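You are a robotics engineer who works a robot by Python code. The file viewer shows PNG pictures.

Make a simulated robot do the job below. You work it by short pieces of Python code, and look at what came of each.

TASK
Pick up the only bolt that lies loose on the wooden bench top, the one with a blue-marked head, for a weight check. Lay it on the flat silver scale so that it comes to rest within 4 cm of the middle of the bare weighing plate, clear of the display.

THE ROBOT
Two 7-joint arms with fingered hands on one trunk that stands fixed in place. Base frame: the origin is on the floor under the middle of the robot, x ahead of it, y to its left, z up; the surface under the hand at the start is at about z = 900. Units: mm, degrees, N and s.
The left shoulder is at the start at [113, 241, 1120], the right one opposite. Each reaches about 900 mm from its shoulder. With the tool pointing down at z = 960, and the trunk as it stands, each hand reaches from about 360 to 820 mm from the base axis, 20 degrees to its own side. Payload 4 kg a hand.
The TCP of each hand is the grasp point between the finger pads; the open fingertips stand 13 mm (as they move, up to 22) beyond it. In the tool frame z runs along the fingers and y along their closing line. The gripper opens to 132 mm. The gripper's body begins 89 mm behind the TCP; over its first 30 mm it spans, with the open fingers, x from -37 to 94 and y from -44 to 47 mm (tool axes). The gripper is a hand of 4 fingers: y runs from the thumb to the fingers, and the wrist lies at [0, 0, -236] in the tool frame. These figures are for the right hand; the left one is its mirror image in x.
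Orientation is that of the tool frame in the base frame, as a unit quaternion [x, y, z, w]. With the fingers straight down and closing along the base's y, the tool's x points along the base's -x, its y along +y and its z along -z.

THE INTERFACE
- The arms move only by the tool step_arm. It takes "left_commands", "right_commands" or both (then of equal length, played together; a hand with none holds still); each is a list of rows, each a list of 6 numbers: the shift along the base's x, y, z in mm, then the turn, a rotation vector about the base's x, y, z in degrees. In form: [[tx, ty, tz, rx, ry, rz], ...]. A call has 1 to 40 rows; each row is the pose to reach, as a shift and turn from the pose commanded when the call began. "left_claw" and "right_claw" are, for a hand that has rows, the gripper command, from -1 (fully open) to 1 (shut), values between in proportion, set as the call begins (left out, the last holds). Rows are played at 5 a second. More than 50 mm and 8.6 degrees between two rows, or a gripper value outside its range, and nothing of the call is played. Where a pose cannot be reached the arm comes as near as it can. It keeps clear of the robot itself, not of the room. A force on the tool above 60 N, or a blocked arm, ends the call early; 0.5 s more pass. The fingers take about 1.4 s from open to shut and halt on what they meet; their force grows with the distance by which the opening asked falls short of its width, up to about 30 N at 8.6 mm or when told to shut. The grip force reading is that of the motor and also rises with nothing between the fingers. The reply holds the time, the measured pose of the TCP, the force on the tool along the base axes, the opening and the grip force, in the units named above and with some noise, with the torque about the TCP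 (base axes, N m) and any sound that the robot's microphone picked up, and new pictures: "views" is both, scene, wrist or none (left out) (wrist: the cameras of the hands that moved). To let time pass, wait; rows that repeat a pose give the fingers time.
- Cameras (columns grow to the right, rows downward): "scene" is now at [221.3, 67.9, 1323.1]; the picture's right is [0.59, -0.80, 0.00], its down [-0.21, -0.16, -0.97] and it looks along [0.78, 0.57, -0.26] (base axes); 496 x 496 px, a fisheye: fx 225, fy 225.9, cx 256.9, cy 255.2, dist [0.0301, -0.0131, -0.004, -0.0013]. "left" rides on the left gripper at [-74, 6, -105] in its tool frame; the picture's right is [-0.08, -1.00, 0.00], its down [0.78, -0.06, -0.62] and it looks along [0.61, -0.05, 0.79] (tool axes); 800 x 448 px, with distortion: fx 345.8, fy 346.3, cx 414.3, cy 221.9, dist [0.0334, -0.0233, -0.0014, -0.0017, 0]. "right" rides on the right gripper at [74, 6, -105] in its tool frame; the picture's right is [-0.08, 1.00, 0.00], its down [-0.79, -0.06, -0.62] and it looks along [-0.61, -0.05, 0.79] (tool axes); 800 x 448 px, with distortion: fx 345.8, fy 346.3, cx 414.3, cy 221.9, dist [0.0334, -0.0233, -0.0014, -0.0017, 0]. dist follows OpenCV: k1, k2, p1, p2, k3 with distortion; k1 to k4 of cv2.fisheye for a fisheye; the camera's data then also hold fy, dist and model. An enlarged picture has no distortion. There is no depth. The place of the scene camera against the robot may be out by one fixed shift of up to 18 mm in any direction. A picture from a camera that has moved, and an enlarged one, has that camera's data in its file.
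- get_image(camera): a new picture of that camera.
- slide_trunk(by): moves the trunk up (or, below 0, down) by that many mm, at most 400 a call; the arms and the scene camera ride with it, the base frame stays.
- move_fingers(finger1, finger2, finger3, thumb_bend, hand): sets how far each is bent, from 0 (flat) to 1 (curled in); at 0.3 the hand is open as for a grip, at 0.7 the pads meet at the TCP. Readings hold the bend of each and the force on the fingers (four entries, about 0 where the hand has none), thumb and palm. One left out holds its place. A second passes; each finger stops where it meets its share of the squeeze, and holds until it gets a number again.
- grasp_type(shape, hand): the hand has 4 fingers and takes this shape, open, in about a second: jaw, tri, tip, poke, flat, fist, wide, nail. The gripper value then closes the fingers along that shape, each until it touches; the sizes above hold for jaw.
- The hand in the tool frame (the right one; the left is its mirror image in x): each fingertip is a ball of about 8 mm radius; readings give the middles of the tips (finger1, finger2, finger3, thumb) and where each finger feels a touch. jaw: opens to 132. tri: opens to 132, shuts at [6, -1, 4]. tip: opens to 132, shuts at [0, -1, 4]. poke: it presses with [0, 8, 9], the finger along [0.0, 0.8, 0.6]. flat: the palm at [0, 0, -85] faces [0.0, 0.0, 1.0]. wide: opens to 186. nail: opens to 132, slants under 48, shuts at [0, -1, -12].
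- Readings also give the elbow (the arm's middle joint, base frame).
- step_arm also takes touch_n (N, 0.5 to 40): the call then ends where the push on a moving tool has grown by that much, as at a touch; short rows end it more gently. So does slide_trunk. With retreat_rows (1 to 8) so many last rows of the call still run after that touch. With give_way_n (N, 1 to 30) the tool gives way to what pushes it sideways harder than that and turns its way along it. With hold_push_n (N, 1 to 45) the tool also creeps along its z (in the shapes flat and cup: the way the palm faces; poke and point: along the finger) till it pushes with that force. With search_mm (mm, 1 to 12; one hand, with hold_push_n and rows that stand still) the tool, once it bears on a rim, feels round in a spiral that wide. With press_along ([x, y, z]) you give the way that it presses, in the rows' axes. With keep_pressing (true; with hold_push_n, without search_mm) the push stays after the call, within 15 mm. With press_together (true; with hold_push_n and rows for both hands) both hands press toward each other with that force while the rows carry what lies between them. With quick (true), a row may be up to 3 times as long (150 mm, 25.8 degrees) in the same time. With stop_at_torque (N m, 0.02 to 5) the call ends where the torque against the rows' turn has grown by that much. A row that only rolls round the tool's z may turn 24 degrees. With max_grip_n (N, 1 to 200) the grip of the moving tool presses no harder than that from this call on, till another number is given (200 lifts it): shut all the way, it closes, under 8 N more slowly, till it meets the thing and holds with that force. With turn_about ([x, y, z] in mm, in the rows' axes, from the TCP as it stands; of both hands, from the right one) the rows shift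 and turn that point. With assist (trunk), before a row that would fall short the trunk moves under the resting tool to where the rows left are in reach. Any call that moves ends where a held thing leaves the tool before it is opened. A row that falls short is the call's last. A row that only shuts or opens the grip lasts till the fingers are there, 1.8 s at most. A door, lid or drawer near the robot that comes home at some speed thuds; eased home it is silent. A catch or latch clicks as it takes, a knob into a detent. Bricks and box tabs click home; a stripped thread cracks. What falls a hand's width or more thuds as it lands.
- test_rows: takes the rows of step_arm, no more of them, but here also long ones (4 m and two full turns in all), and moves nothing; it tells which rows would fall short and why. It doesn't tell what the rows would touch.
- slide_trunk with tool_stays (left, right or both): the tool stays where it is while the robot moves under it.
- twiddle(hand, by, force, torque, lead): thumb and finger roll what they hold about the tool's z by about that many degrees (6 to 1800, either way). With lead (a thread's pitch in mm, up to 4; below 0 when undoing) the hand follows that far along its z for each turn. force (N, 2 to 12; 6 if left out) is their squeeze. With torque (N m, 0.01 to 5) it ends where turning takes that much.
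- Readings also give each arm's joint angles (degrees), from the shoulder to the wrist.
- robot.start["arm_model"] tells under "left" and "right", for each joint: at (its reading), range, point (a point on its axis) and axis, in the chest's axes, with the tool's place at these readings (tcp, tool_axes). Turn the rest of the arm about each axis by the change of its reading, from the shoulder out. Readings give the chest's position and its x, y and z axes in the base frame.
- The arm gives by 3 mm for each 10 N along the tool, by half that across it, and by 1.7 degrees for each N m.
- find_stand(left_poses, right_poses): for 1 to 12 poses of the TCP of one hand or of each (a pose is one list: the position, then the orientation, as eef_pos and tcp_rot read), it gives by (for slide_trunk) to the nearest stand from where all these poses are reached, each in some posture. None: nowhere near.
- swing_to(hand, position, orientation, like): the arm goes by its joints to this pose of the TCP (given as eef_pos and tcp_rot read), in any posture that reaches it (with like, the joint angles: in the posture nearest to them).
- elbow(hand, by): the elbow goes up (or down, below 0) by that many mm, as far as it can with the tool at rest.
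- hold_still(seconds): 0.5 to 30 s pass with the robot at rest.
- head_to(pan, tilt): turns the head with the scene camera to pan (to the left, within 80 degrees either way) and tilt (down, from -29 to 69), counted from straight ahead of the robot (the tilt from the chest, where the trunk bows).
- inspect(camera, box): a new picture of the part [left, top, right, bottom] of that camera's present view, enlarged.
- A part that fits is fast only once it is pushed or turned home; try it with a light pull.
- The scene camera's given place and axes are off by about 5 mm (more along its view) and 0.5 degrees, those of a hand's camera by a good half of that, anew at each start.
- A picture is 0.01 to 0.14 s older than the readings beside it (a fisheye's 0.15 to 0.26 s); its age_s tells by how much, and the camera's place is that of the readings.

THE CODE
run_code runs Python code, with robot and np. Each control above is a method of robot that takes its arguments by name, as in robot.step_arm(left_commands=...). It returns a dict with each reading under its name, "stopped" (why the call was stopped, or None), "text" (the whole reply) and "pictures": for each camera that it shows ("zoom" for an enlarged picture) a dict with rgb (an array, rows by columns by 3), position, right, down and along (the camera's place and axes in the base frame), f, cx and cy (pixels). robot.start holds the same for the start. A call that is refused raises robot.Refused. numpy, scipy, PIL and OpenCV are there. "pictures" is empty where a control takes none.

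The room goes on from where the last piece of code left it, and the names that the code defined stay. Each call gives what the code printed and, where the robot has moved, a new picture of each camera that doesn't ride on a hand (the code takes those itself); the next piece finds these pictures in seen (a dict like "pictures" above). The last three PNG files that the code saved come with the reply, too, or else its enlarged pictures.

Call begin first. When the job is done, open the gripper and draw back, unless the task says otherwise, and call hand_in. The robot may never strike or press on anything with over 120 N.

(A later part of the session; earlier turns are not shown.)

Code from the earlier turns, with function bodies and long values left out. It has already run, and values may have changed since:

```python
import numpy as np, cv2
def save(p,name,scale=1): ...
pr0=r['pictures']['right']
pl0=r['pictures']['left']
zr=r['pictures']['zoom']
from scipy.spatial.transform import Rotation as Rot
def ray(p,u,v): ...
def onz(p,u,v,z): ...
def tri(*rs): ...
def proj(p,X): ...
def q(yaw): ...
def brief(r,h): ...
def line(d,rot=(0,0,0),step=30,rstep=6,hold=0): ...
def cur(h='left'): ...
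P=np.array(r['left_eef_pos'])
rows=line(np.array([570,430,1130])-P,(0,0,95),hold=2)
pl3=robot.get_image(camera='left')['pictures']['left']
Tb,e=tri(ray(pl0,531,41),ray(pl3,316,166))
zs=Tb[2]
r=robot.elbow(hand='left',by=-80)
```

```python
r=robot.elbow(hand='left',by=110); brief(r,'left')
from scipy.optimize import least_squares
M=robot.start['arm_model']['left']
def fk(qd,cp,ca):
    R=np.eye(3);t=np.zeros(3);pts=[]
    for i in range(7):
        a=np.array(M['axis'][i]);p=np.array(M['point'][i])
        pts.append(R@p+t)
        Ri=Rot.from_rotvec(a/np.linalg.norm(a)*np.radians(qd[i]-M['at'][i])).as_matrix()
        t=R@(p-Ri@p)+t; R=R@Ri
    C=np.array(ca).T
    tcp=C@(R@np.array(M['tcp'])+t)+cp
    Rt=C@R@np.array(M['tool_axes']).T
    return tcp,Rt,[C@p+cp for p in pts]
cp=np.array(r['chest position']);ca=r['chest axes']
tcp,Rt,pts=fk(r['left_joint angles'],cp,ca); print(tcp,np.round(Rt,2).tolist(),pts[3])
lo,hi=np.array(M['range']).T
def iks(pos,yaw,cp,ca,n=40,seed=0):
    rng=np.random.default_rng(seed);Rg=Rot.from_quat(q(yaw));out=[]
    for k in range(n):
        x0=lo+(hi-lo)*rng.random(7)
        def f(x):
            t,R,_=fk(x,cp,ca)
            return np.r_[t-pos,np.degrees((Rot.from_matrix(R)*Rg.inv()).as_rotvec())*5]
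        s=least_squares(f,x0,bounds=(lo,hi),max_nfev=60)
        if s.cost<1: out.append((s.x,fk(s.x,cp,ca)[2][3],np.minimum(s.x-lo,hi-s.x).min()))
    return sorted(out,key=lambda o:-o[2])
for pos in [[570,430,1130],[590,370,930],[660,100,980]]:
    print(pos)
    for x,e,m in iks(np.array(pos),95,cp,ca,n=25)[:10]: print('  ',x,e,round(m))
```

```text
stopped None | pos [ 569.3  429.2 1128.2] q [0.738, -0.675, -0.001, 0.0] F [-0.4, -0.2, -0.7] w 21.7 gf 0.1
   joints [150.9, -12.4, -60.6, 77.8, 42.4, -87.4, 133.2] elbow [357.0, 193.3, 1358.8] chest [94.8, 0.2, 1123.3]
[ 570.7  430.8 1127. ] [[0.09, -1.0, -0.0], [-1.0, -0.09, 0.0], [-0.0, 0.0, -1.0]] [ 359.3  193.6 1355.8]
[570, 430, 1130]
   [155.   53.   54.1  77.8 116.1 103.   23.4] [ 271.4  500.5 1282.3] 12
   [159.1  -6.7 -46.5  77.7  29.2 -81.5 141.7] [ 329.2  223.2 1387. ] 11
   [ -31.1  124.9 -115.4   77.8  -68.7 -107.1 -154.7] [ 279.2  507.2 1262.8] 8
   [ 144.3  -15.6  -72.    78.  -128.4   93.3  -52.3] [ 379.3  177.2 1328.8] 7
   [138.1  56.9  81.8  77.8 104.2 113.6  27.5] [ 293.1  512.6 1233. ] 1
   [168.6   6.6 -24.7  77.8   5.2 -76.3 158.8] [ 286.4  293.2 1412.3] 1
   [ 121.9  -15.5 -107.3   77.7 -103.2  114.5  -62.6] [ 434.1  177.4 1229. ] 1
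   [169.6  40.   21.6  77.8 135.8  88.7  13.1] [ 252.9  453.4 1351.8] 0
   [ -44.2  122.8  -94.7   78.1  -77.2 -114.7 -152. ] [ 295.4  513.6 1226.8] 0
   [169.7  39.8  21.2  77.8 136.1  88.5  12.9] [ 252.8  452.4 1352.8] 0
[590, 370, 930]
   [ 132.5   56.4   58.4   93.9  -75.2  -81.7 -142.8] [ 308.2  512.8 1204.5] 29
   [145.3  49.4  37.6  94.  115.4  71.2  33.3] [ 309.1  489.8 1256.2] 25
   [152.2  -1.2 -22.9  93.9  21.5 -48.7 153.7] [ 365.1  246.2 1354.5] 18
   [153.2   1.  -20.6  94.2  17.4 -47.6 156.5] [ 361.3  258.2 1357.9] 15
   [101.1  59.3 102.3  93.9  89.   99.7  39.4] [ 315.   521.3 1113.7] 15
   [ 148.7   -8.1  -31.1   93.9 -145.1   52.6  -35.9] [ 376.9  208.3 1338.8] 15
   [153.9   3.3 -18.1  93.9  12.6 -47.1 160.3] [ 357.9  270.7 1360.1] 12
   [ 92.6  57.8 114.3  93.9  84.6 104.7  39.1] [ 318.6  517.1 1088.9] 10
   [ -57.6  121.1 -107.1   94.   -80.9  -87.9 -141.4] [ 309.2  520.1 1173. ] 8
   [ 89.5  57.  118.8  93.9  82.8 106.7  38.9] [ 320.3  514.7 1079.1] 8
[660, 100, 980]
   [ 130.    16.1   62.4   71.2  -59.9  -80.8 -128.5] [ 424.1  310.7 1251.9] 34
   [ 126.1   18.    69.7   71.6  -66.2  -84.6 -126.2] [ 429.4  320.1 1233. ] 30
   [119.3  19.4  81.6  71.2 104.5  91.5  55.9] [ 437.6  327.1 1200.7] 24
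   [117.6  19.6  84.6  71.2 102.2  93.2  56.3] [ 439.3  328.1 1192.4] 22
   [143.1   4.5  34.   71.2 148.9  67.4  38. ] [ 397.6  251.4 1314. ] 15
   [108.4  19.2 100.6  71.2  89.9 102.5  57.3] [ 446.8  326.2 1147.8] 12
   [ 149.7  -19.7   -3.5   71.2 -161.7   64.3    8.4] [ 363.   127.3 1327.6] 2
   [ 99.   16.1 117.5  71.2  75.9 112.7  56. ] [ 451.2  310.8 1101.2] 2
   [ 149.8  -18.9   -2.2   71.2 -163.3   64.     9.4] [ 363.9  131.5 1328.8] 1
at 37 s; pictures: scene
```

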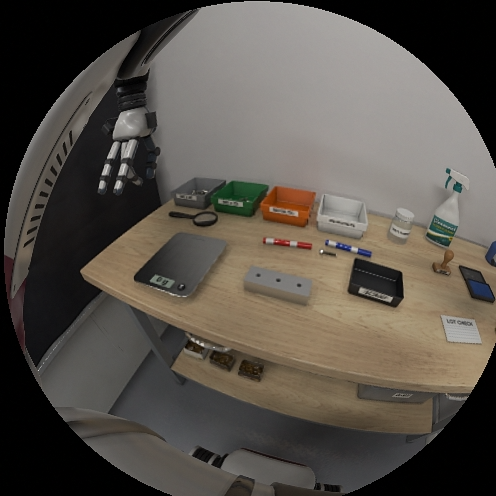

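```python
print('left wall floor pts',onz(pl0,283,92,0),onz(pl0,292,170,0),onz(pl0,240,250,0))
print('back of bench',onz(pr0,320,379,900),onz(pr0,60,390,900))
def ik1(pos,yaw,cp,ca,x0):
    Rg=Rot.from_quat(q(yaw))
    def f(x):
        t,R,_=fk(x,cp,ca)
        return np.r_[t-pos,np.degrees((Rot.from_matrix(R)*Rg.inv()).as_rotvec())*5,0.02*(x-x0)]
    s=least_squares(f,np.clip(x0,lo+1,hi-1),bounds=(lo,hi)); return s.x,np.linalg.norm(s.fun[:6])
q0=np.array(r['left_joint angles'])
tg=np.array([600,260,1090.])
q1,e=ik1(tg,95,cp,ca,np.array([145,35,52,80,120,90,35.])); print(q1,e)
for s in np.linspace(0,1,11):
    t,R,pts=fk(q0+(q1-q0)*s,cp,ca); print(round(s,1),t,'wrist',pts[5],'elbow',pts[3])
```

```text
left wall floor pts [103.2 858.7  -0. ] [-215.2  872.6    0. ] [-691.3 1189.9    0. ]
back of bench [1057.5 -216.2  900. ] [1061.7 -695.5  900. ]
[149.5  37.   54.8  84.8 124.7  89.7  41.5] 0.0014523177540356554
0.0 [ 570.7  430.8 1127. ] wrist [ 571.3  430.8 1363.4] elbow [ 359.3  193.6 1355.8]
0.1 [ 653.5  421.1 1076.3] wrist [ 593.8  435.5 1304.6] elbow [ 365.1  219.6 1353.4]
0.2 [ 726.8  401.4 1048.6] wrist [ 611.5  426.8 1253.4] elbow [ 369.   244.8 1350.2]
0.3 [ 783.5  384.4 1039.3] wrist [ 625.   407.1 1213.3] elbow [ 371.   269.2 1346.4]
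0.4 [ 818.9  375.5 1038.4] wrist [ 634.9  379.6 1186.8] elbow [ 371.   292.9 1342.2]
0.5 [ 830.8  372.  1036.5] wrist [ 641.2  348.1 1175.7] elbow [ 369.1  316.1 1337.7]
0.6 [ 819.5  365.5 1030.1] wrist [ 643.7  316.7 1180.4] elbow [ 365.4  338.9 1333.1]
0.7 [ 787.4  348.4 1023.5] wrist [ 641.8  289.1 1200.1] elbow [ 359.6  361.4 1328.3]
0.8 [ 737.7  319.4 1026.3] wrist [ 634.6  268.8 1233. ] elbow [ 351.9  383.8 1323.1]
0.9 [ 673.9  285.6 1047.4] wrist [ 621.1  258.5 1276.3] elbow [ 342.1  406.1 1317.4]
1.0 [ 600.  260. 1090.] wrist [ 600.   260.  1326.4] elbow [ 330.3  428.3 1311. ]
at 37 s; pictures: none, as the robot has not moved
```

```python
r=robot.slide_trunk(by=120); brief(r,'left'); brief(r,'right'); print(r['chest axes'],r['trunk travel left (down, up)'])
cp=np.array(r['chest position']);ca=r['chest axes']
q0=np.array(r['left_joint angles'])
tg=np.array([560,260,1190.])
q1,e=ik1(tg,95,cp,ca,np.array([135,38,60,85,115,90,40.])); print(q1,e)
for s in np.linspace(0,1,11):
    t,R,pts=fk(q0+(q1-q0)*s,cp,ca); print(round(s,1),t,'fing',t+R@np.array([0,110,0]),'wrist',pts[5],'elbow',pts[3])
```

```text
stopped None | pos [ 570.6  430.1 1249.2] q [0.738, -0.675, 0.002, 0.0] F [-0.8, 0.5, 0.0] w 21.7 gf 0.0
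   joints [138.3, -2.3, -45.5, 61.7, 30.9, -86.5, 147.5] elbow [308.2, 250.0, 1479.5] chest [37.2, -0.1, 1244.1]
stopped None | pos [ 487.2 -314.8 1251.8] q [-0.003, 1.0, -0.001, 0.001] F [0.1, 0.2, 0.3] w 131.9 gf 0.0
   joints [154.5, 41.5, 39.1, 92.7, 131.7, 89.2, 120.0] elbow [202.7, -453.6, 1473.3] chest [37.2, -0.1, 1244.1]
[[0.9996, 0.0, -0.027], [0.0, 1.0, 0.0001], [0.027, -0.0001, 0.9996]] [-256.0, 95.0]
[130.2  37.7  59.8  82.9 119.9  89.9  42.1] 0.0006740644063610084
0.0 [ 570.6  429.8 1250.3] fing [ 461.   420.1 1249.9] wrist [ 569.7  430.4 1486.7] elbow [ 308.3  249.  1479.4]
0.1 [ 654.1  396.4 1210.9] fing [ 549.6  404.8 1177.8] wrist [ 585.7  428.8 1434.9] elbow [ 313.3  268.7 1472.4]
0.2 [ 725.5  362.9 1198.9] fing [ 636.   374.  1135.9] wrist [ 597.6  417.2 1390.2] elbow [ 316.8  287.6 1465.2]
0.3 [ 779.   343.1 1203.8] fing [ 707.4  346.9 1120.4] wrist [ 605.7  397.7 1355. ] elbow [ 318.9  306.  1458. ]
0.4 [ 810.9  340.4 1210.4] fing [ 753.5  333.4 1116.8] wrist [ 610.3  372.8 1331.1] elbow [ 319.5  324.  1450.9]
0.5 [ 819.5  347.5 1207.1] fing [ 768.1  329.9 1111.5] wrist [ 611.5  345.2 1319.4] elbow [ 318.7  341.7 1444. ]
0.6 [ 804.6  351.9 1191.3] fing [ 749.2  324.7 1100.2] wrist [ 609.3  317.9 1320.2] elbow [ 316.4  359.3 1437.4]
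0.7 [ 767.6  343.1 1170. ] fing [ 699.6  308.2 1090.9] wrist [ 603.6  293.5 1332.9] elbow [ 312.5  376.8 1430.9]
0.8 [ 711.5  318.9 1155.9] fing [ 626.2  281.1 1097.5] wrist [ 593.9  274.6 1356.2] elbow [ 307.1  394.4 1424.5]
0.9 [ 640.4  286.5 1160.9] fing [ 539.2  256.  1130.6] wrist [ 579.6  263.  1388.1] elbow [ 300.   412.1 1418.1]
1.0 [ 560.  260. 1190.] fing [ 450.4  250.4 1190. ] wrist [ 560.   260.  1426.4] elbow [ 291.3  430.  1411.6]
at 39 s; pictures: scene
```

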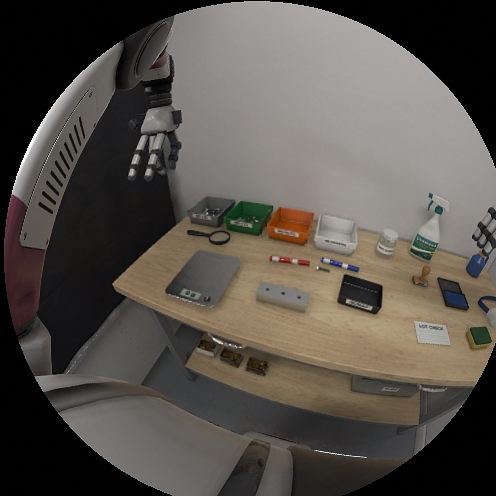

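```python
try:
    r=robot.swing_to(hand='left',position=tg.tolist(),orientation=q(95),like=q1.tolist()); brief(r,'left'); print(r['text'][-300:])
except robot.Refused as e: print('refused',e)
```

```text
stopped None | pos [ 559.7  259.9 1191.5] q [0.737, -0.676, -0.001, -0.001] F [0.6, 0.1, -0.3] w 21.6 gf 0.0
   joints [130.4, 37.4, 59.0, 83.0, 120.1, 89.5, 42.0] elbow [292.5, 430.1, 1411.6] chest [36.2, -0.8, 1246.6]
]]
right_joint angles: [154.8, 41.1, 38.2, 92.9, 132.2, 88.6, 119.6]
right_elbow: [196.0, -454.2, 1477.0]
trunk travel left (down, up): [-256.0, 95.0]
chest position: [36.2, -0.8, 1246.6]
chest axes: [[0.9997, 0.0, -0.0251], [0.0, 1.0, 0.0002], [0.0251, -0.0002, 0.9997]]
head pan, tilt: [20.1, 38.0]
at 45 s; pictures: scene
```

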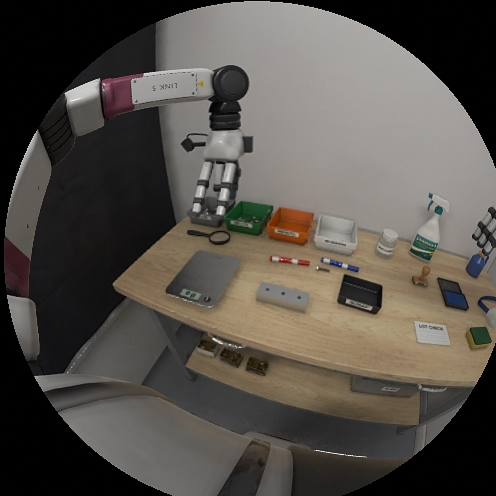

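```python
r=robot.slide_trunk(by=-130); brief(r,'left'); brief(r,'right')
r=robot.slide_trunk(by=-70); brief(r,'left'); brief(r,'right'); print(r['chest axes'],r['trunk travel left (down, up)'])
P=np.array(r['left_eef_pos'])
for tgt in [[700,60,1000],[735,33,1000],[735,33,980],[735,33,960],[735,33,940],[735,33,908],[590,370,920]]:
    t=robot.test_rows(left_commands=[list(np.array(tgt)-P)+[0,0,0]])
    print(tgt,t['text'].split('\n')[0])
```

```text
stopped None | pos [ 559.1  259.6 1061.4] q [0.737, -0.676, -0.001, -0.001] F [0.2, 0.1, -0.1] w 21.6 gf 0.0
   joints [153.1, 43.4, 55.3, 98.1, 122.2, 87.6, 48.5] elbow [309.0, 463.4, 1297.2] chest [99.5, 0.3, 1115.9]
stopped None | pos [ 483.9 -314.6 1125.3] q [-0.002, 1.0, 0.002, -0.001] F [-0.6, -0.4, 0.2] w 131.9 gf 0.1
   joints [169.4, 53.3, 50.6, 105.1, 126.6, 97.2, 131.1] elbow [236.1, -504.8, 1302.8] chest [99.5, 0.3, 1115.9]
stopped None | pos [557.7 259.  991.5] q [0.737, -0.675, 0.003, 0.0] F [0.1, -0.6, -0.6] w 21.6 gf 0.0
   joints [169.0, 50.1, 58.2, 109.3, 121.6, 89.5, 55.3] elbow [334.8, 492.2, 1215.6] chest [153.1, -0.0, 1046.2]
stopped None | pos [ 485.  -314.6 1054.1] q [-0.003, 1.0, 0.001, 0.003] F [-0.2, -0.4, 0.8] w 131.9 gf 0.1
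   joints [168.6, 63.7, 76.2, 114.2, 123.4, 109.2, 143.3] elbow [292.6, -536.4, 1171.8] chest [153.1, -0.0, 1046.2]
[[0.8804, 0.0001, -0.4742], [0.0, 1.0, 0.0001], [0.4742, -0.0001, 0.8804]] [-56.0, 295.0]
[700, 60, 1000] every row is in reach
[735, 33, 1000] every row is in reach
[735, 33, 980] every row is in reach
[735, 33, 960] every row is in reach
[735, 33, 940] every row is in reach
[735, 33, 908] every row is in reach
[590, 370, 920] every row is in reach
at 48 s; pictures: scene
```

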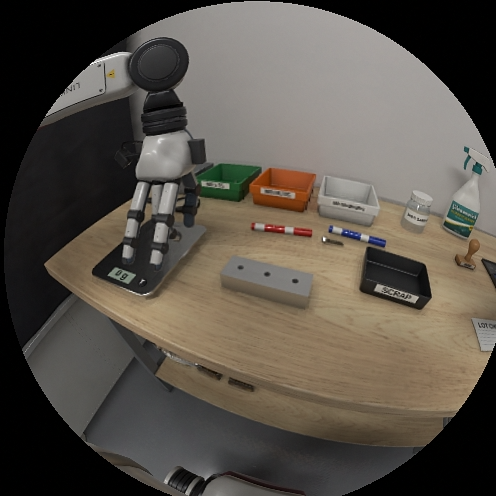

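```python
state={'r':r}
def goto(pos,yaw=None,step=25,hold=2,**kw):
    r=robot.hold_still(seconds=0.5)
    P=np.array(r['left_eef_pos']); rot=np.zeros(3)
    if yaw is not None:
        rot=np.degrees((Rot.from_quat(q(yaw))*Rot.from_quat(r['left_tcp_rot']).inv()).as_rotvec())
    rows=line(np.array(pos)-P,rot,step=step,hold=hold)
    t=robot.test_rows(left_commands=rows)['text']
    if not t.startswith('every'): print(t); raise SystemExit('unreachable')
    r=robot.step_arm(left_commands=rows,**kw); brief(r,'left'); return r
def shot(name,X=None,w=60,cam='left'):
    p=robot.get_image(camera=cam)['pictures'][cam]
    if name: save(p,name+'.png')
    z=None
    if X is not None:
        u,v=proj(p,X); h=w*0.56 if cam!='scene' else w
        z=robot.inspect(camera=cam,box=[int(u-w),int(v-h),int(u+w),int(v+h)])['pictures']['zoom']; save(z,(name or cam)+'z.png',1 if cam!='scene' else 1.6)
    return p,z
r=goto([735,60,990],95)
pa,za=shot('a',[735,28,906],w=70)
```

```text
stopped None | pos [735.2  61.3 988.9] q [0.737, -0.675, -0.001, -0.002] F [0.5, 0.0, 0.4] w 21.6 gf 0.0
   joints [145.3, 6.5, 72.2, 51.5, 119.1, 95.8, 47.3] elbow [483.8, 247.5, 1179.1] chest [155.1, -0.4, 1043.8]
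at 52 s; pictures: scene, a.png, az.png
```

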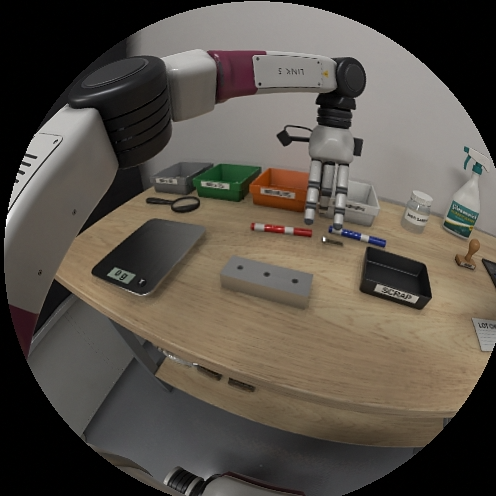

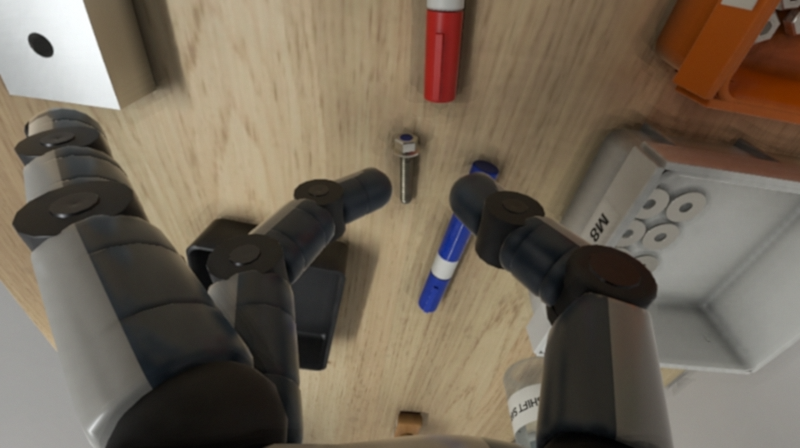

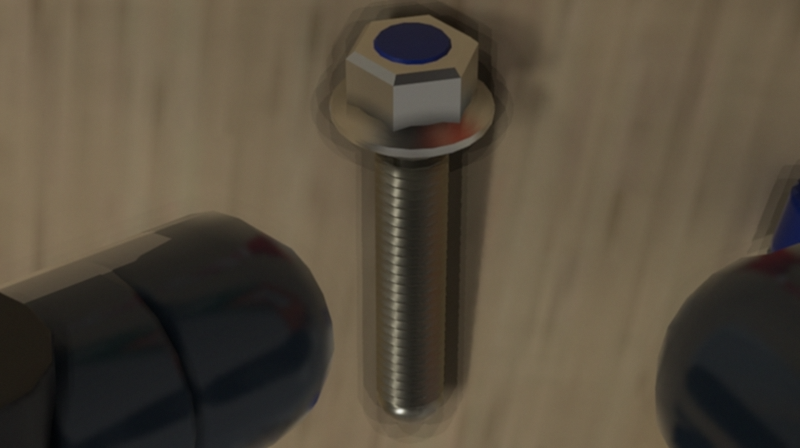

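```python
print('mark',onz(za,412,43,909.5),tri(ray(za,412,43),ray(zr,490,191)))
print('flange L,R',onz(za,329,106,908.5),onz(za,494,104,908.5))
print('shank near head',onz(za,375,170,907),onz(za,449,170,907))
print('shank near tip',onz(za,380,395,904),onz(za,443,395,904))
print('tip',onz(za,411,415,904),tri(ray(za,411,410),ray(zr,250,210)))
print('blue marker end',onz(pa,486,168,908.5),onz(pa,472,166,908.5),onz(pa,428,305,908.5))
print('red end',onz(pa,439,99,909))
print('block corner',onz(pa,120,109,931),onz(pa,155,88,900))
print('tray',onz(pa,216,219,930),onz(pa,349,243,900))
```

```text
mark [732.5  50.8 909.5] (array([732.4,  50.4, 907.9]), [0.2763935496980643, 0.27639354969794744])
flange L,R [725.2  42.1 908.5] [741.9  45.1 908.5]
shank near head [730.9  34.9 907. ] [738.7  36.2 907. ]
shank near tip [735.7   4.4 904. ] [743.    5.6 904. ]
tip [739.7   2.2 904. ] (array([739.3,   2.2, 901.9]), [0.7191383037148856, 0.7191383037149953])
blue marker end [783.7  38.7 908.5] [774.9  38.6 908.5] [773.3 -95.2 908.5]
red end [746.6  74.9 909. ]
block corner [595.4  51.6 931. ] [594.1  51.6 900. ]
tray [627.5 -10.4 930. ] [703.3 -44.  900. ]
at 52 s; pictures: none, as the robot has not moved
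```

```python
r=goto([735,32.5,965],98,step=12)
r=goto([735,32.5,937],98,step=8)
print(r['left_fingertips'])
pb,zb=shot('b',[735,32,915],w=110)
ps,zs_=shot(None,[735,30,915],w=42,cam='scene')
```

```text
stopped None | pos [734.3  31.2 965. ] q [0.753, -0.658, -0.001, -0.002] F [-0.2, -0.9, 0.3] w 21.6 gf 0.1
   joints [143.3, 3.3, 71.7, 50.7, 119.0, 93.4, 52.0] elbow [492.5, 230.3, 1170.9] chest [155.0, -0.4, 1043.9]
stopped None | pos [735.9  32.5 939.4] q [0.756, -0.654, 0.001, 0.004] F [-0.6, 0.0, 0.0] w 21.6 gf 0.0
   joints [141.3, 4.6, 71.1, 53.4, 118.3, 90.4, 53.4] elbow [495.5, 242.6, 1157.8] chest [154.9, -0.5, 1043.9]
[[-23.1, 103.0, -12.9], [-0.4, 19.2, 4.7], [23.4, 101.3, -10.3], [0.0, -20.7, 3.1]]
at 55 s; pictures: scene, b.png, bz.png, scenez.png
```

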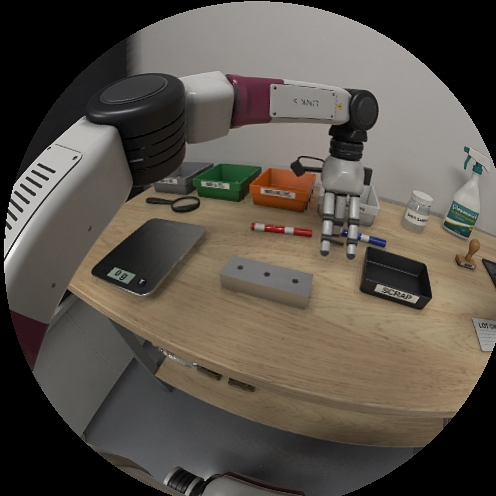

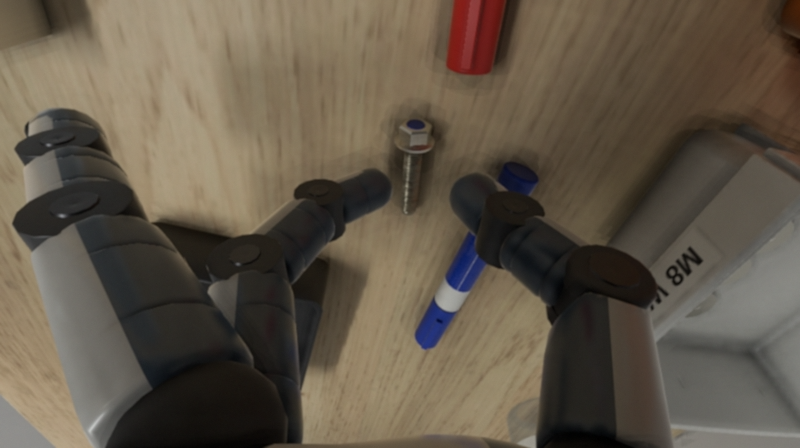

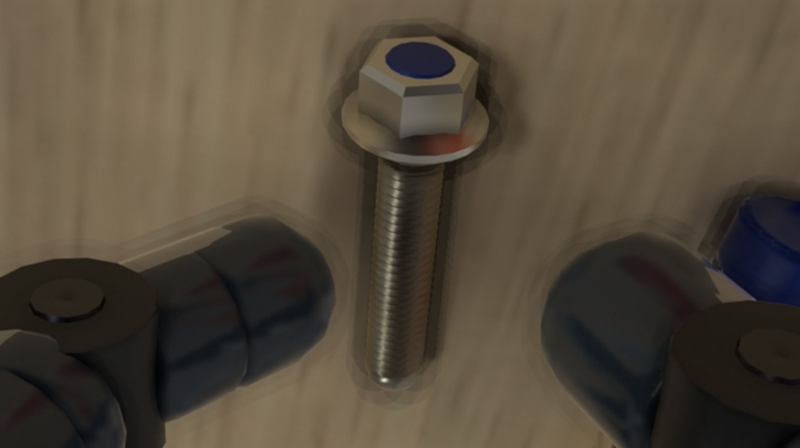

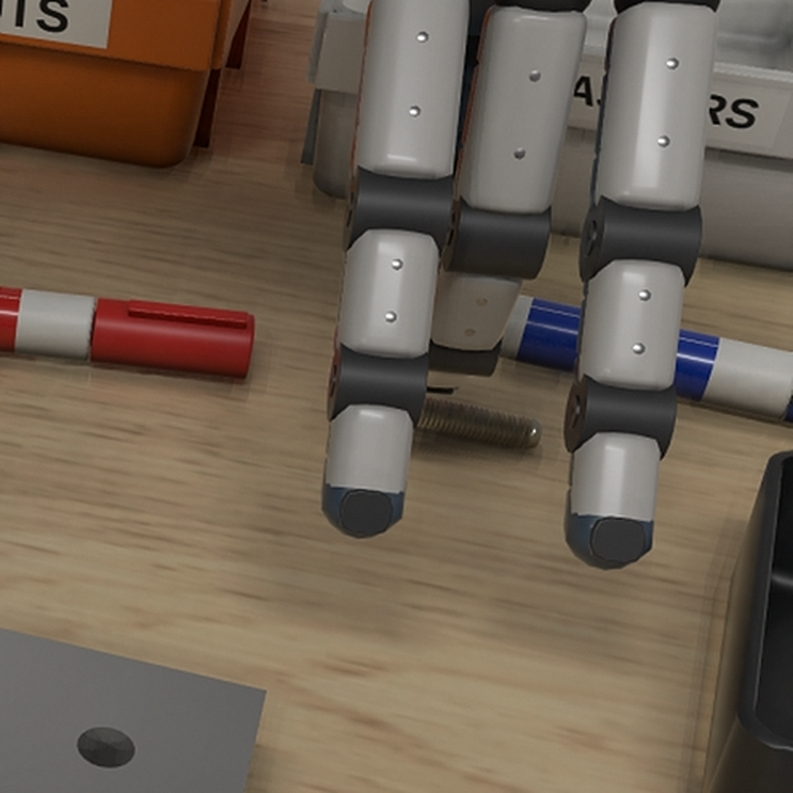

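```python
print('mark',onz(zb,420,59,909),tri(ray(zb,420,59),ray(za,412,43),ray(zr,490,191)))
print('flange',onz(zb,342,117,908.5),onz(zb,489,117,908.5))
print('shank',onz(zb,410,180,907.3),onz(zb,403,260,906),onz(zb,396,360,904))
Rt=Rot.from_quat(r['left_tcp_rot']);P=np.array(r['left_eef_pos'])
for i in (1,3):
    X=P+Rt.apply(r['left_fingertips'][i]); print(X,proj(zb,X))
print('ball centres seen',onz(zb,263,288,934.7),onz(zb,632,322,936.3))
print('marker end',onz(pb,519,174,908.5))
```

```text
mark [733.3  49.4 909. ] (array([732.7,  50. , 908.1]), [1.0306987460075328, 0.24043937710479352, 0.7914904929524466])
flange [726.1  40.5 908.5] [742.6  44.2 908.5]
shank [735.6  33.7 907.3] [737.3  21.9 906. ] [740.   5. 904.]
[716.8  30.1 934.8] [221.5 302.3]
[756.4  35.5 936.2] [608.4 338.7]
ball centres seen [720.7  32.7 934.7] [758.   38.1 936.3]
marker end [783.4  36.8 908.5]
at 55 s; pictures: none, as the robot has not moved
```

```python
print('mid seen',onz(zb,438,308,935.5))
r=robot.step_arm(left_commands=line([-2.3,-1.8,-17],step=5,hold=2),touch_n=3); brief(r,'left'); print(r['left_finger forces'])
pc,zc=shot('c',[735,32,912],w=110)
```

```text
mid seen [738.5  34.8 935.5]
stopped None | pos [733.8  31.3 919.9] q [0.756, -0.654, 0.001, 0.004] F [0.1, 0.4, 0.4] w 21.6 gf 0.0
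   joints [141.0, 5.0, 68.7, 55.8, 119.4, 87.5, 54.2] elbow [496.7, 243.4, 1152.2] chest [154.9, -0.5, 1044.0]
[0.0, 0.0, 0.0, 0.0, 0.0, 0.0]
at 57 s; pictures: scene, c.png, cz.png
```

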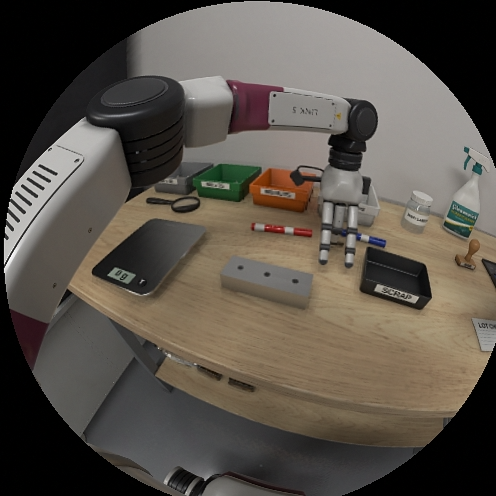

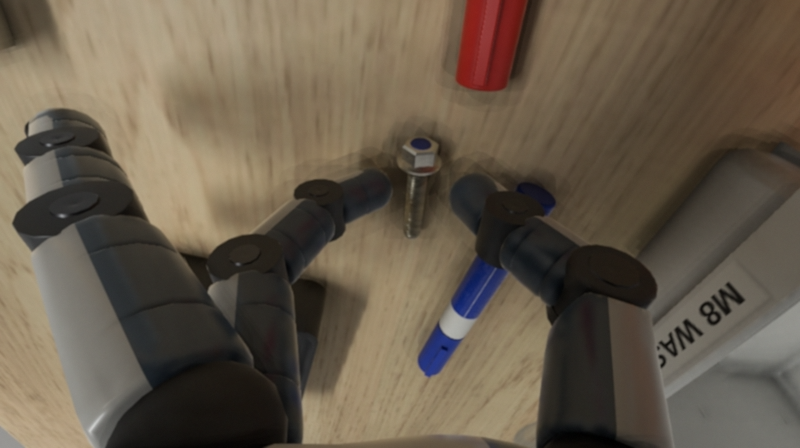

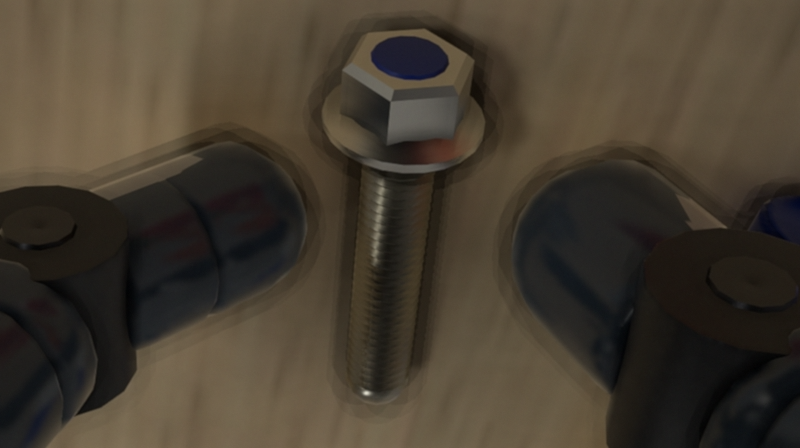

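```python
print('mid seen',onz(zc,410,235,916),'shank',onz(zc,396,190,907.3),'flange',onz(zc,322,115,908.5),onz(zc,484,124,908.5),'mark',onz(zc,409,57,909))
r=robot.step_arm(left_commands=line([-0.4,-0.7,-11],step=1.2),touch_n=2.0); brief(r,'left'); print(r['left_finger forces'],r['left_fingertips'])
print(r['text'][:900])
pd,zd=shot('d',[735,32,910],w=110)
```

```text
mid seen [735.4  33.7 916. ] shank [733.9  33.4 907.3] flange [724.3  41.3 908.5] [740.9  44.  908.5] mark [731.5  49.8 909. ]
stopped stopped in row 7 (left hand): the force on the tool changed by as much as was asked; the commanded pose now lies on the row's line, as far along as the tool got | pos [733.5  31.5 913.9] q [0.756, -0.654, 0.001, 0.004] F [0.1, 0.1, 0.5] w 21.9 gf 0.1
   joints [140.7, 5.3, 68.6, 56.7, 119.1, 86.8, 54.6] elbow [494.4, 246.4, 1154.2] chest [154.8, -0.5, 1044.1]
[0.0, 0.0, 0.0, 0.0, 0.4, 0.0] [[-23.1, 103.0, -12.9], [0.0, 18.7, 5.4], [23.4, 101.3, -10.3], [0.0, -20.7, 3.1]]
clock: 58.8
left_eef_pos: [733.5, 31.5, 913.9]
left_tcp_rot: [0.756, -0.654, 0.001, 0.004]
left_contact_force: [0.1, 0.1, 0.5]
left_torque: [0.02, -0.02, -0.03]
left_gripper_width: 21.9
left_grip_force: 0.1
left_shape: tip
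left_bend: [0.01, 0.64, 0.02, 0.63]
left_finger forces: [0.0, 0.0, 0.0, 0.0, 0.4, 0.0]
left_fingertips: [[-23.1, 103.0, -12.9], [0.0, 18.7, 5.4], [23.4, 101.3, -10.3], [0.0, -20.7, 3.1]]
left_touch: [-, -, -, [-5.8, -23.1, 14.2]]
left_joint angles: [140.7, 5.3, 68.6, 56.7, 119.1, 86.8, 54.6]
left_elbow: [494.4, 246.4, 1154.2]
right_eef_pos: [487.3, -314.3, 1053.8]
right_tcp_rot: [-0.003, 1.0, 0.0, 0.001]
right_contact_force: [0.9, -0.1, 0.8]
right_torque: [0.01, 0.01, 0.0]
right_gripper_width: 131.9
right_grip_force: 0.0
right_shape: jaw
right_bend: [0.3, 0.3, 0.3, 0.3]
right_finger forces: [0.0, 0.0, 0.1, 0.0, 0.1, 0.0]
right_fingertips: [[22.9, 73.2, 4.1], [0.1, 74.2
at 59 s; pictures: scene, d.png, dz.png
```

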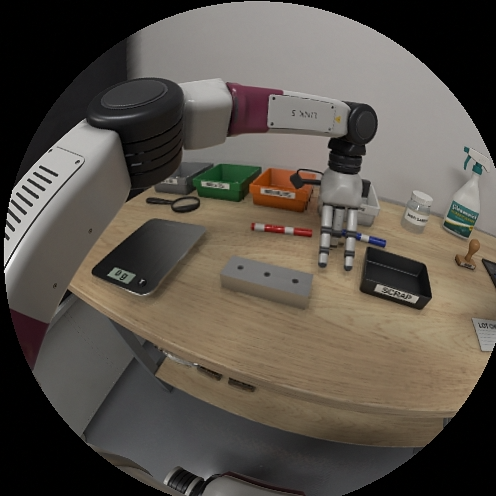

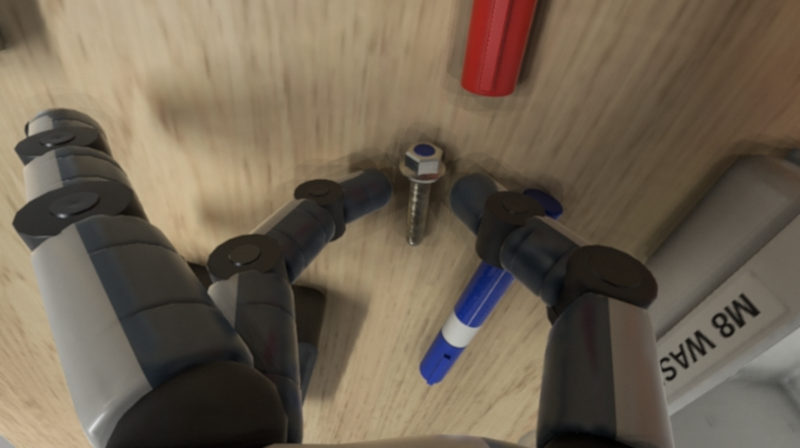

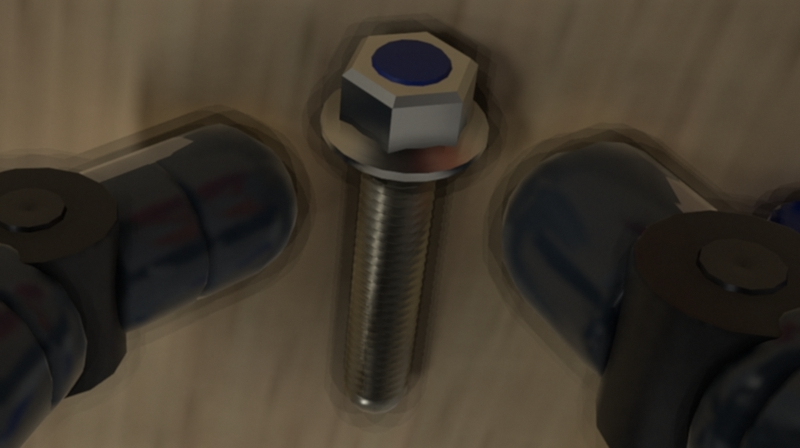

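```python
print('mid seen',onz(zd,400,218,910),'shank',onz(zd,396,200,907.3),'flange',onz(zd,321,120,908.5),onz(zd,489,128,908.5))
r=robot.step_arm(left_commands=[[0,0,0.5,0,0,0],[0,-1.5,0.5,0,0,0],[0,-1.5,0.4,0,0,0],[0,-1.5,0.4,0,0,0]]); brief(r,'left')
r=robot.step_arm(left_commands=[[0]*6]*8,left_claw=1.0,max_grip_n=6); brief(r,'left'); print(r['left_finger forces'],r['left_fingertips'],r.get('left_touch'))
pe,ze=shot('e',[735,32,910],w=110)
```

```text
mid seen [734.9  32.8 910. ] shank [734.4  33.1 907.3] flange [724.7  41.5 908.5] [741.4  44.3 908.5]
stopped None | pos [734.   30.5 915.2] q [0.756, -0.654, 0.001, 0.004] F [0.8, 0.5, 0.3] w 21.1 gf 0.1
   joints [140.8, 5.1, 68.6, 56.5, 119.2, 86.9, 54.7] elbow [497.0, 243.2, 1153.9] chest [154.7, -0.5, 1044.1]
stopped None | pos [734.1  30.6 915.4] q [0.756, -0.654, 0.001, 0.004] F [-0.2, 0.0, 0.5] w 2.8 gf 6.3
   joints [140.7, 5.1, 68.6, 56.5, 119.2, 87.0, 54.7] elbow [497.0, 243.2, 1153.9] chest [154.7, -0.5, 1044.1]
[0.1, 4.9, 0.0, 0.1, 5.0, 0.0] [[-22.9, 80.3, 3.1], [-0.1, 7.9, 4.5], [23.1, 77.7, 3.6], [-0.3, -10.8, 2.7]] [None, [0.2, 1.3, 7.1], None, [-0.1, -5.4, 7.2]]
at 63 s; pictures: scene, e.png, ez.png
```

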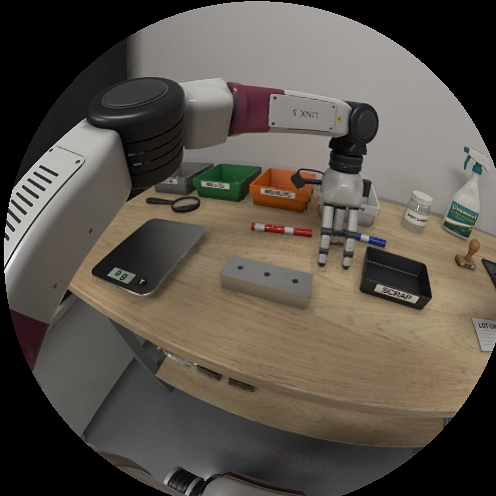

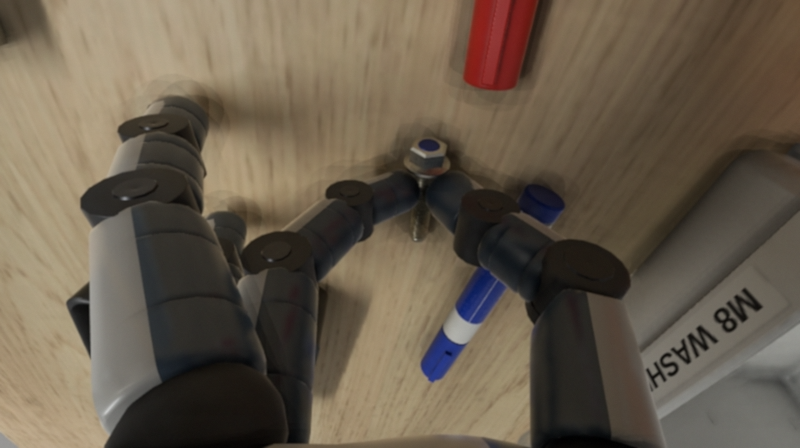

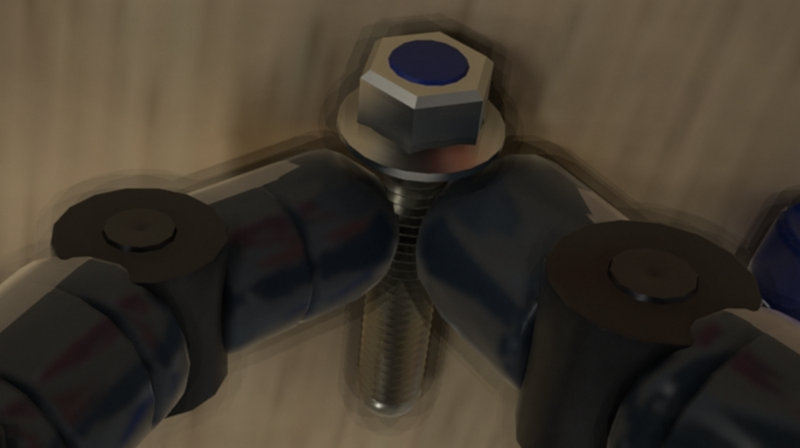

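```python
r=robot.step_arm(left_commands=[[0]*6]*6,left_claw=0.74); brief(r,'left')
r=robot.step_arm(left_commands=[[0]*6]*8,hold_push_n=2.5); brief(r,'left'); print(r['left_finger forces'],r['left_fingertips'],r.get('left_touch'))
pe,ze=shot('e',[735,32,910],w=110)
```

```text
stopped None | pos [734.2  30.6 915.2] q [0.756, -0.654, 0.001, 0.004] F [0.4, -0.2, -1.1] w 16.6 gf 0.1
   joints [140.7, 5.1, 68.6, 56.5, 119.2, 86.9, 54.7] elbow [497.0, 243.2, 1153.9] chest [154.8, -0.5, 1044.1]
stopped None | pos [734.   30.5 914.8] q [0.756, -0.654, 0.001, 0.003] F [0.1, -0.1, 3.4] w 16.0 gf 0.0
   joints [140.7, 5.1, 68.6, 56.6, 119.1, 86.8, 54.8] elbow [497.0, 243.2, 1153.9] chest [154.6, -0.5, 1044.1]
[0.1, 0.0, 0.1, 0.0, 2.6, 0.1] [[-23.3, 102.8, -11.7], [0.1, 16.9, 4.7], [22.7, 102.5, -12.6], [0.0, -18.7, 3.8]] [None, None, None, [-3.4, -21.3, 14.2]]
at 67 s; pictures: scene, e.png, ez.png
```

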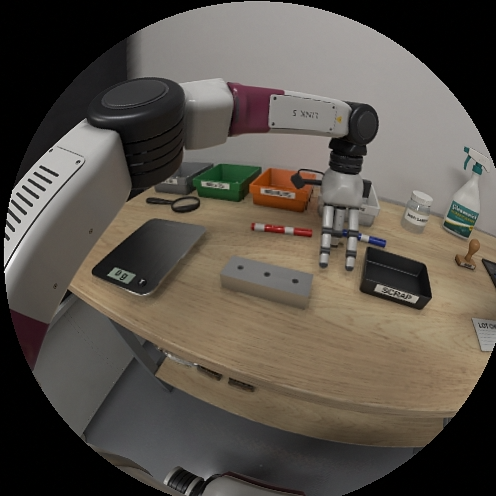

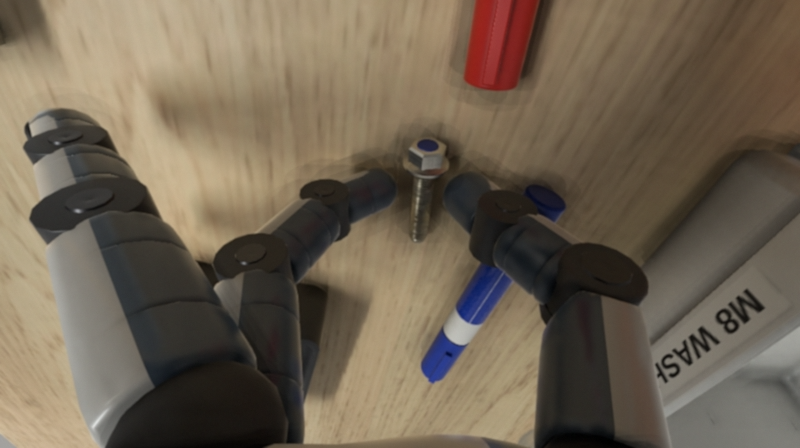

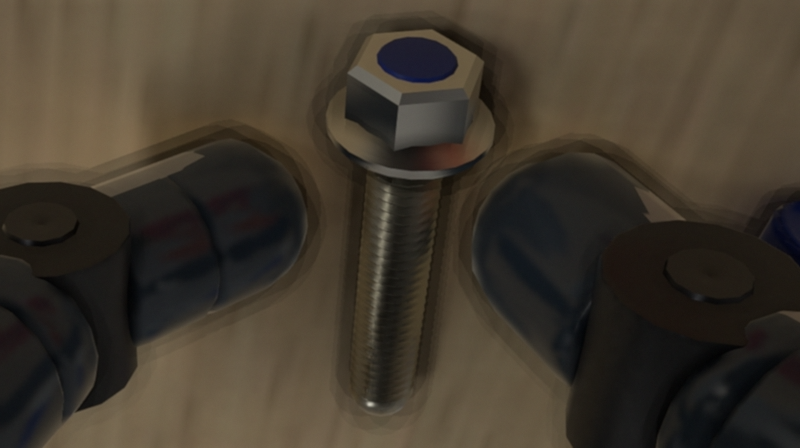

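```python
r=robot.step_arm(left_commands=[[0]*6]*9,left_claw=1.0,max_grip_n=5,hold_push_n=3); brief(r,'left'); print(r['left_finger forces'],r['left_fingertips'],r.get('left_touch'))
for k in range(3):
    r=robot.hold_still(seconds=0.5); print(r['left_gripper_width'],r['left_finger forces'],r['left_fingertips'],r.get('left_touch'))
pe,ze=shot('e',[735,32,910],w=80)
ps,zs_=shot(None,[735,25,912],w=25,cam='scene')
```

```text
stopped None | pos [732.9  30.8 914.8] q [0.756, -0.654, 0.001, 0.003] F [0.3, 0.5, 2.6] w 2.4 gf 5.1
   joints [140.7, 5.0, 68.6, 56.4, 119.1, 86.9, 54.7] elbow [497.0, 243.2, 1153.9] chest [154.6, -0.5, 1044.1]
[0.0, 5.4, 0.0, 0.1, 6.7, 0.0] [[-23.2, 82.6, 1.0], [0.4, 8.6, 4.8], [22.8, 82.5, 0.6], [0.1, -11.9, 4.1]] [None, [-0.1, 2.7, 7.0], None, [-1.1, -5.9, 9.3]]
2.4 [0.1, 5.4, 0.0, 0.1, 6.6, 0.0] [[-22.7, 81.8, 1.4], [0.4, 8.6, 4.8], [22.8, 82.5, 0.6], [0.1, -11.9, 4.1]] [None, [-0.1, 2.7, 6.8], None, [-0.5, -5.9, 9.4]]
2.4 [0.1, 5.3, 0.0, 0.1, 6.6, 0.1] [[-22.7, 81.8, 1.4], [0.4, 8.6, 4.8], [22.8, 82.5, 0.6], [0.1, -11.9, 4.1]] [None, [0.5, 3.1, 7.4], None, [-0.9, -5.7, 9.2]]
2.4 [0.0, 5.3, 0.0, 0.1, 6.6, 0.0] [[-22.7, 81.8, 1.4], [0.4, 8.6, 4.8], [22.8, 82.5, 0.6], [0.1, -11.9, 4.1]] [None, [-0.1, 3.2, 6.3], None, [-1.1, -6.2, 8.4]]
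at 71 s; pictures: scene, e.png, ez.png, scenez.png
```

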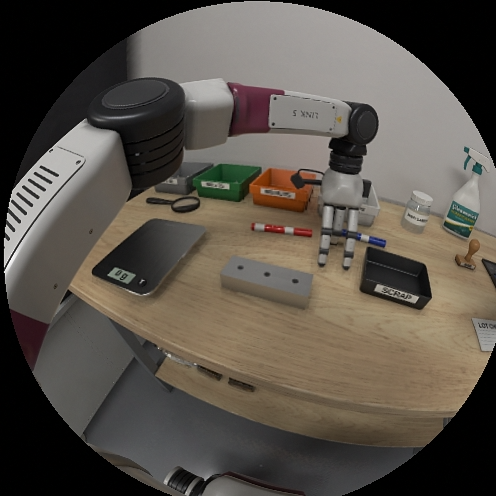

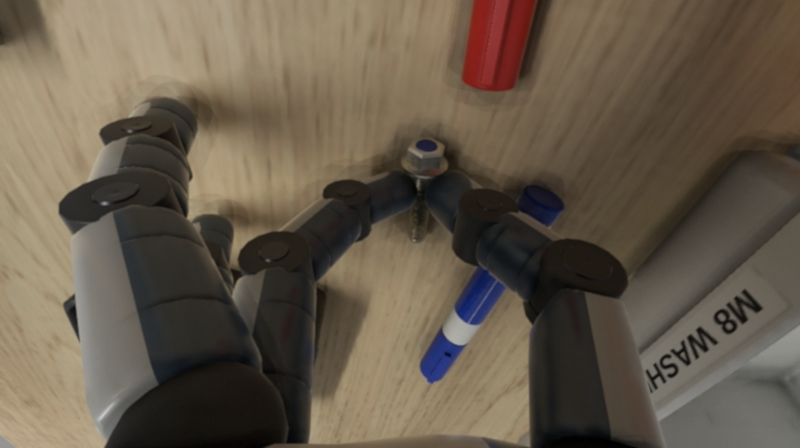

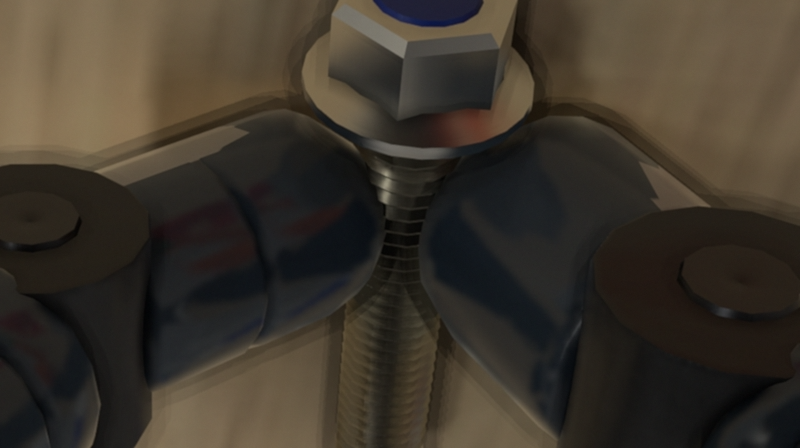

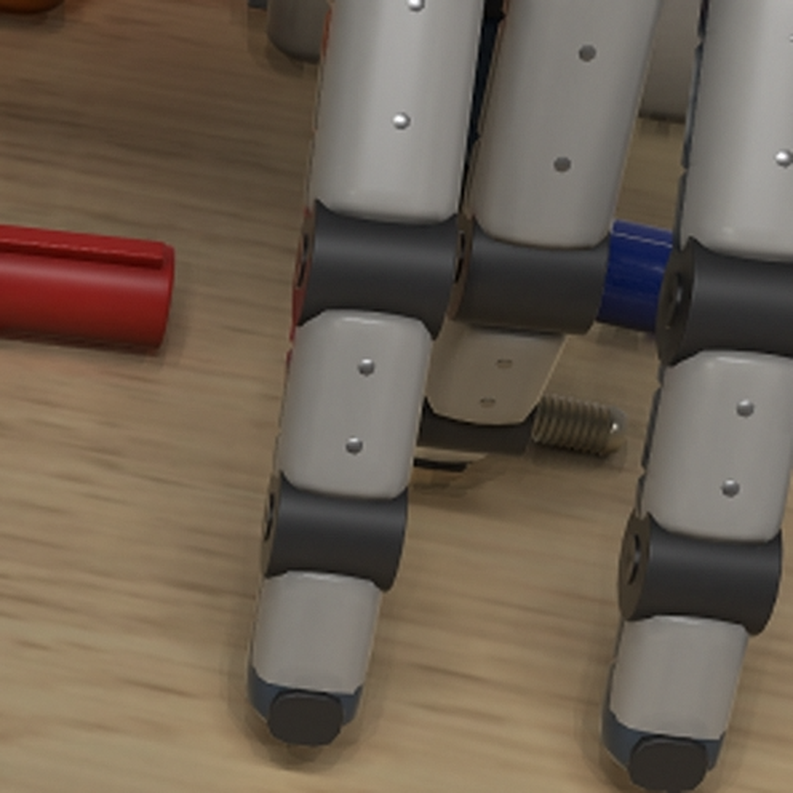

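```python
r=robot.step_arm(left_commands=line([0,0,6],step=1.5,hold=2)); brief(r,'left')
for k in range(3):
    r=robot.hold_still(seconds=1.0); print(r['left_gripper_width'],r['left_finger forces'],r['left_fingertips'],r.get('left_touch'))
pf=robot.get_image(camera='left')['pictures']['left']
zf=robot.inspect(camera='left',box=[325,130,525,250])['pictures']['zoom']; save(zf,'fz.png')
ps,zs_=shot(None,[735,25,912],w=25,cam='scene')
```

```text
stopped None | pos [732.5  30.2 921. ] q [0.756, -0.654, 0.001, 0.004] F [0.2, -0.1, -1.0] w 1.7 gf 5.3
   joints [141.0, 5.0, 68.8, 56.1, 119.3, 87.4, 54.5] elbow [496.6, 246.3, 1155.3] chest [154.8, -0.5, 1044.1]
1.7 [0.0, 4.4, 0.0, 0.0, 4.4, 0.1] [[-22.7, 81.8, 1.4], [0.4, 8.6, 4.8], [22.8, 82.5, 0.6], [0.1, -11.9, 4.1]] [None, [0.4, 2.9, 8.1], None, [0.3, -3.9, 6.8]]
1.7 [0.0, 4.4, 0.0, 0.0, 4.4, 0.1] [[-22.7, 81.8, 1.4], [0.4, 8.6, 4.8], [22.8, 82.5, 0.6], [0.1, -11.9, 4.1]] [None, [-0.2, 3.5, 8.2], None, [0.0, -3.8, 7.2]]
1.7 [0.0, 4.5, 0.0, 0.2, 4.3, 0.0] [[-22.7, 81.8, 1.4], [0.4, 8.6, 4.8], [22.8, 82.5, 0.6], [0.1, -11.9, 4.1]] [None, [-0.1, 2.9, 8.5], None, [0.5, -4.0, 6.7]]
at 75 s; pictures: scene, fz.png, scenez.png
```

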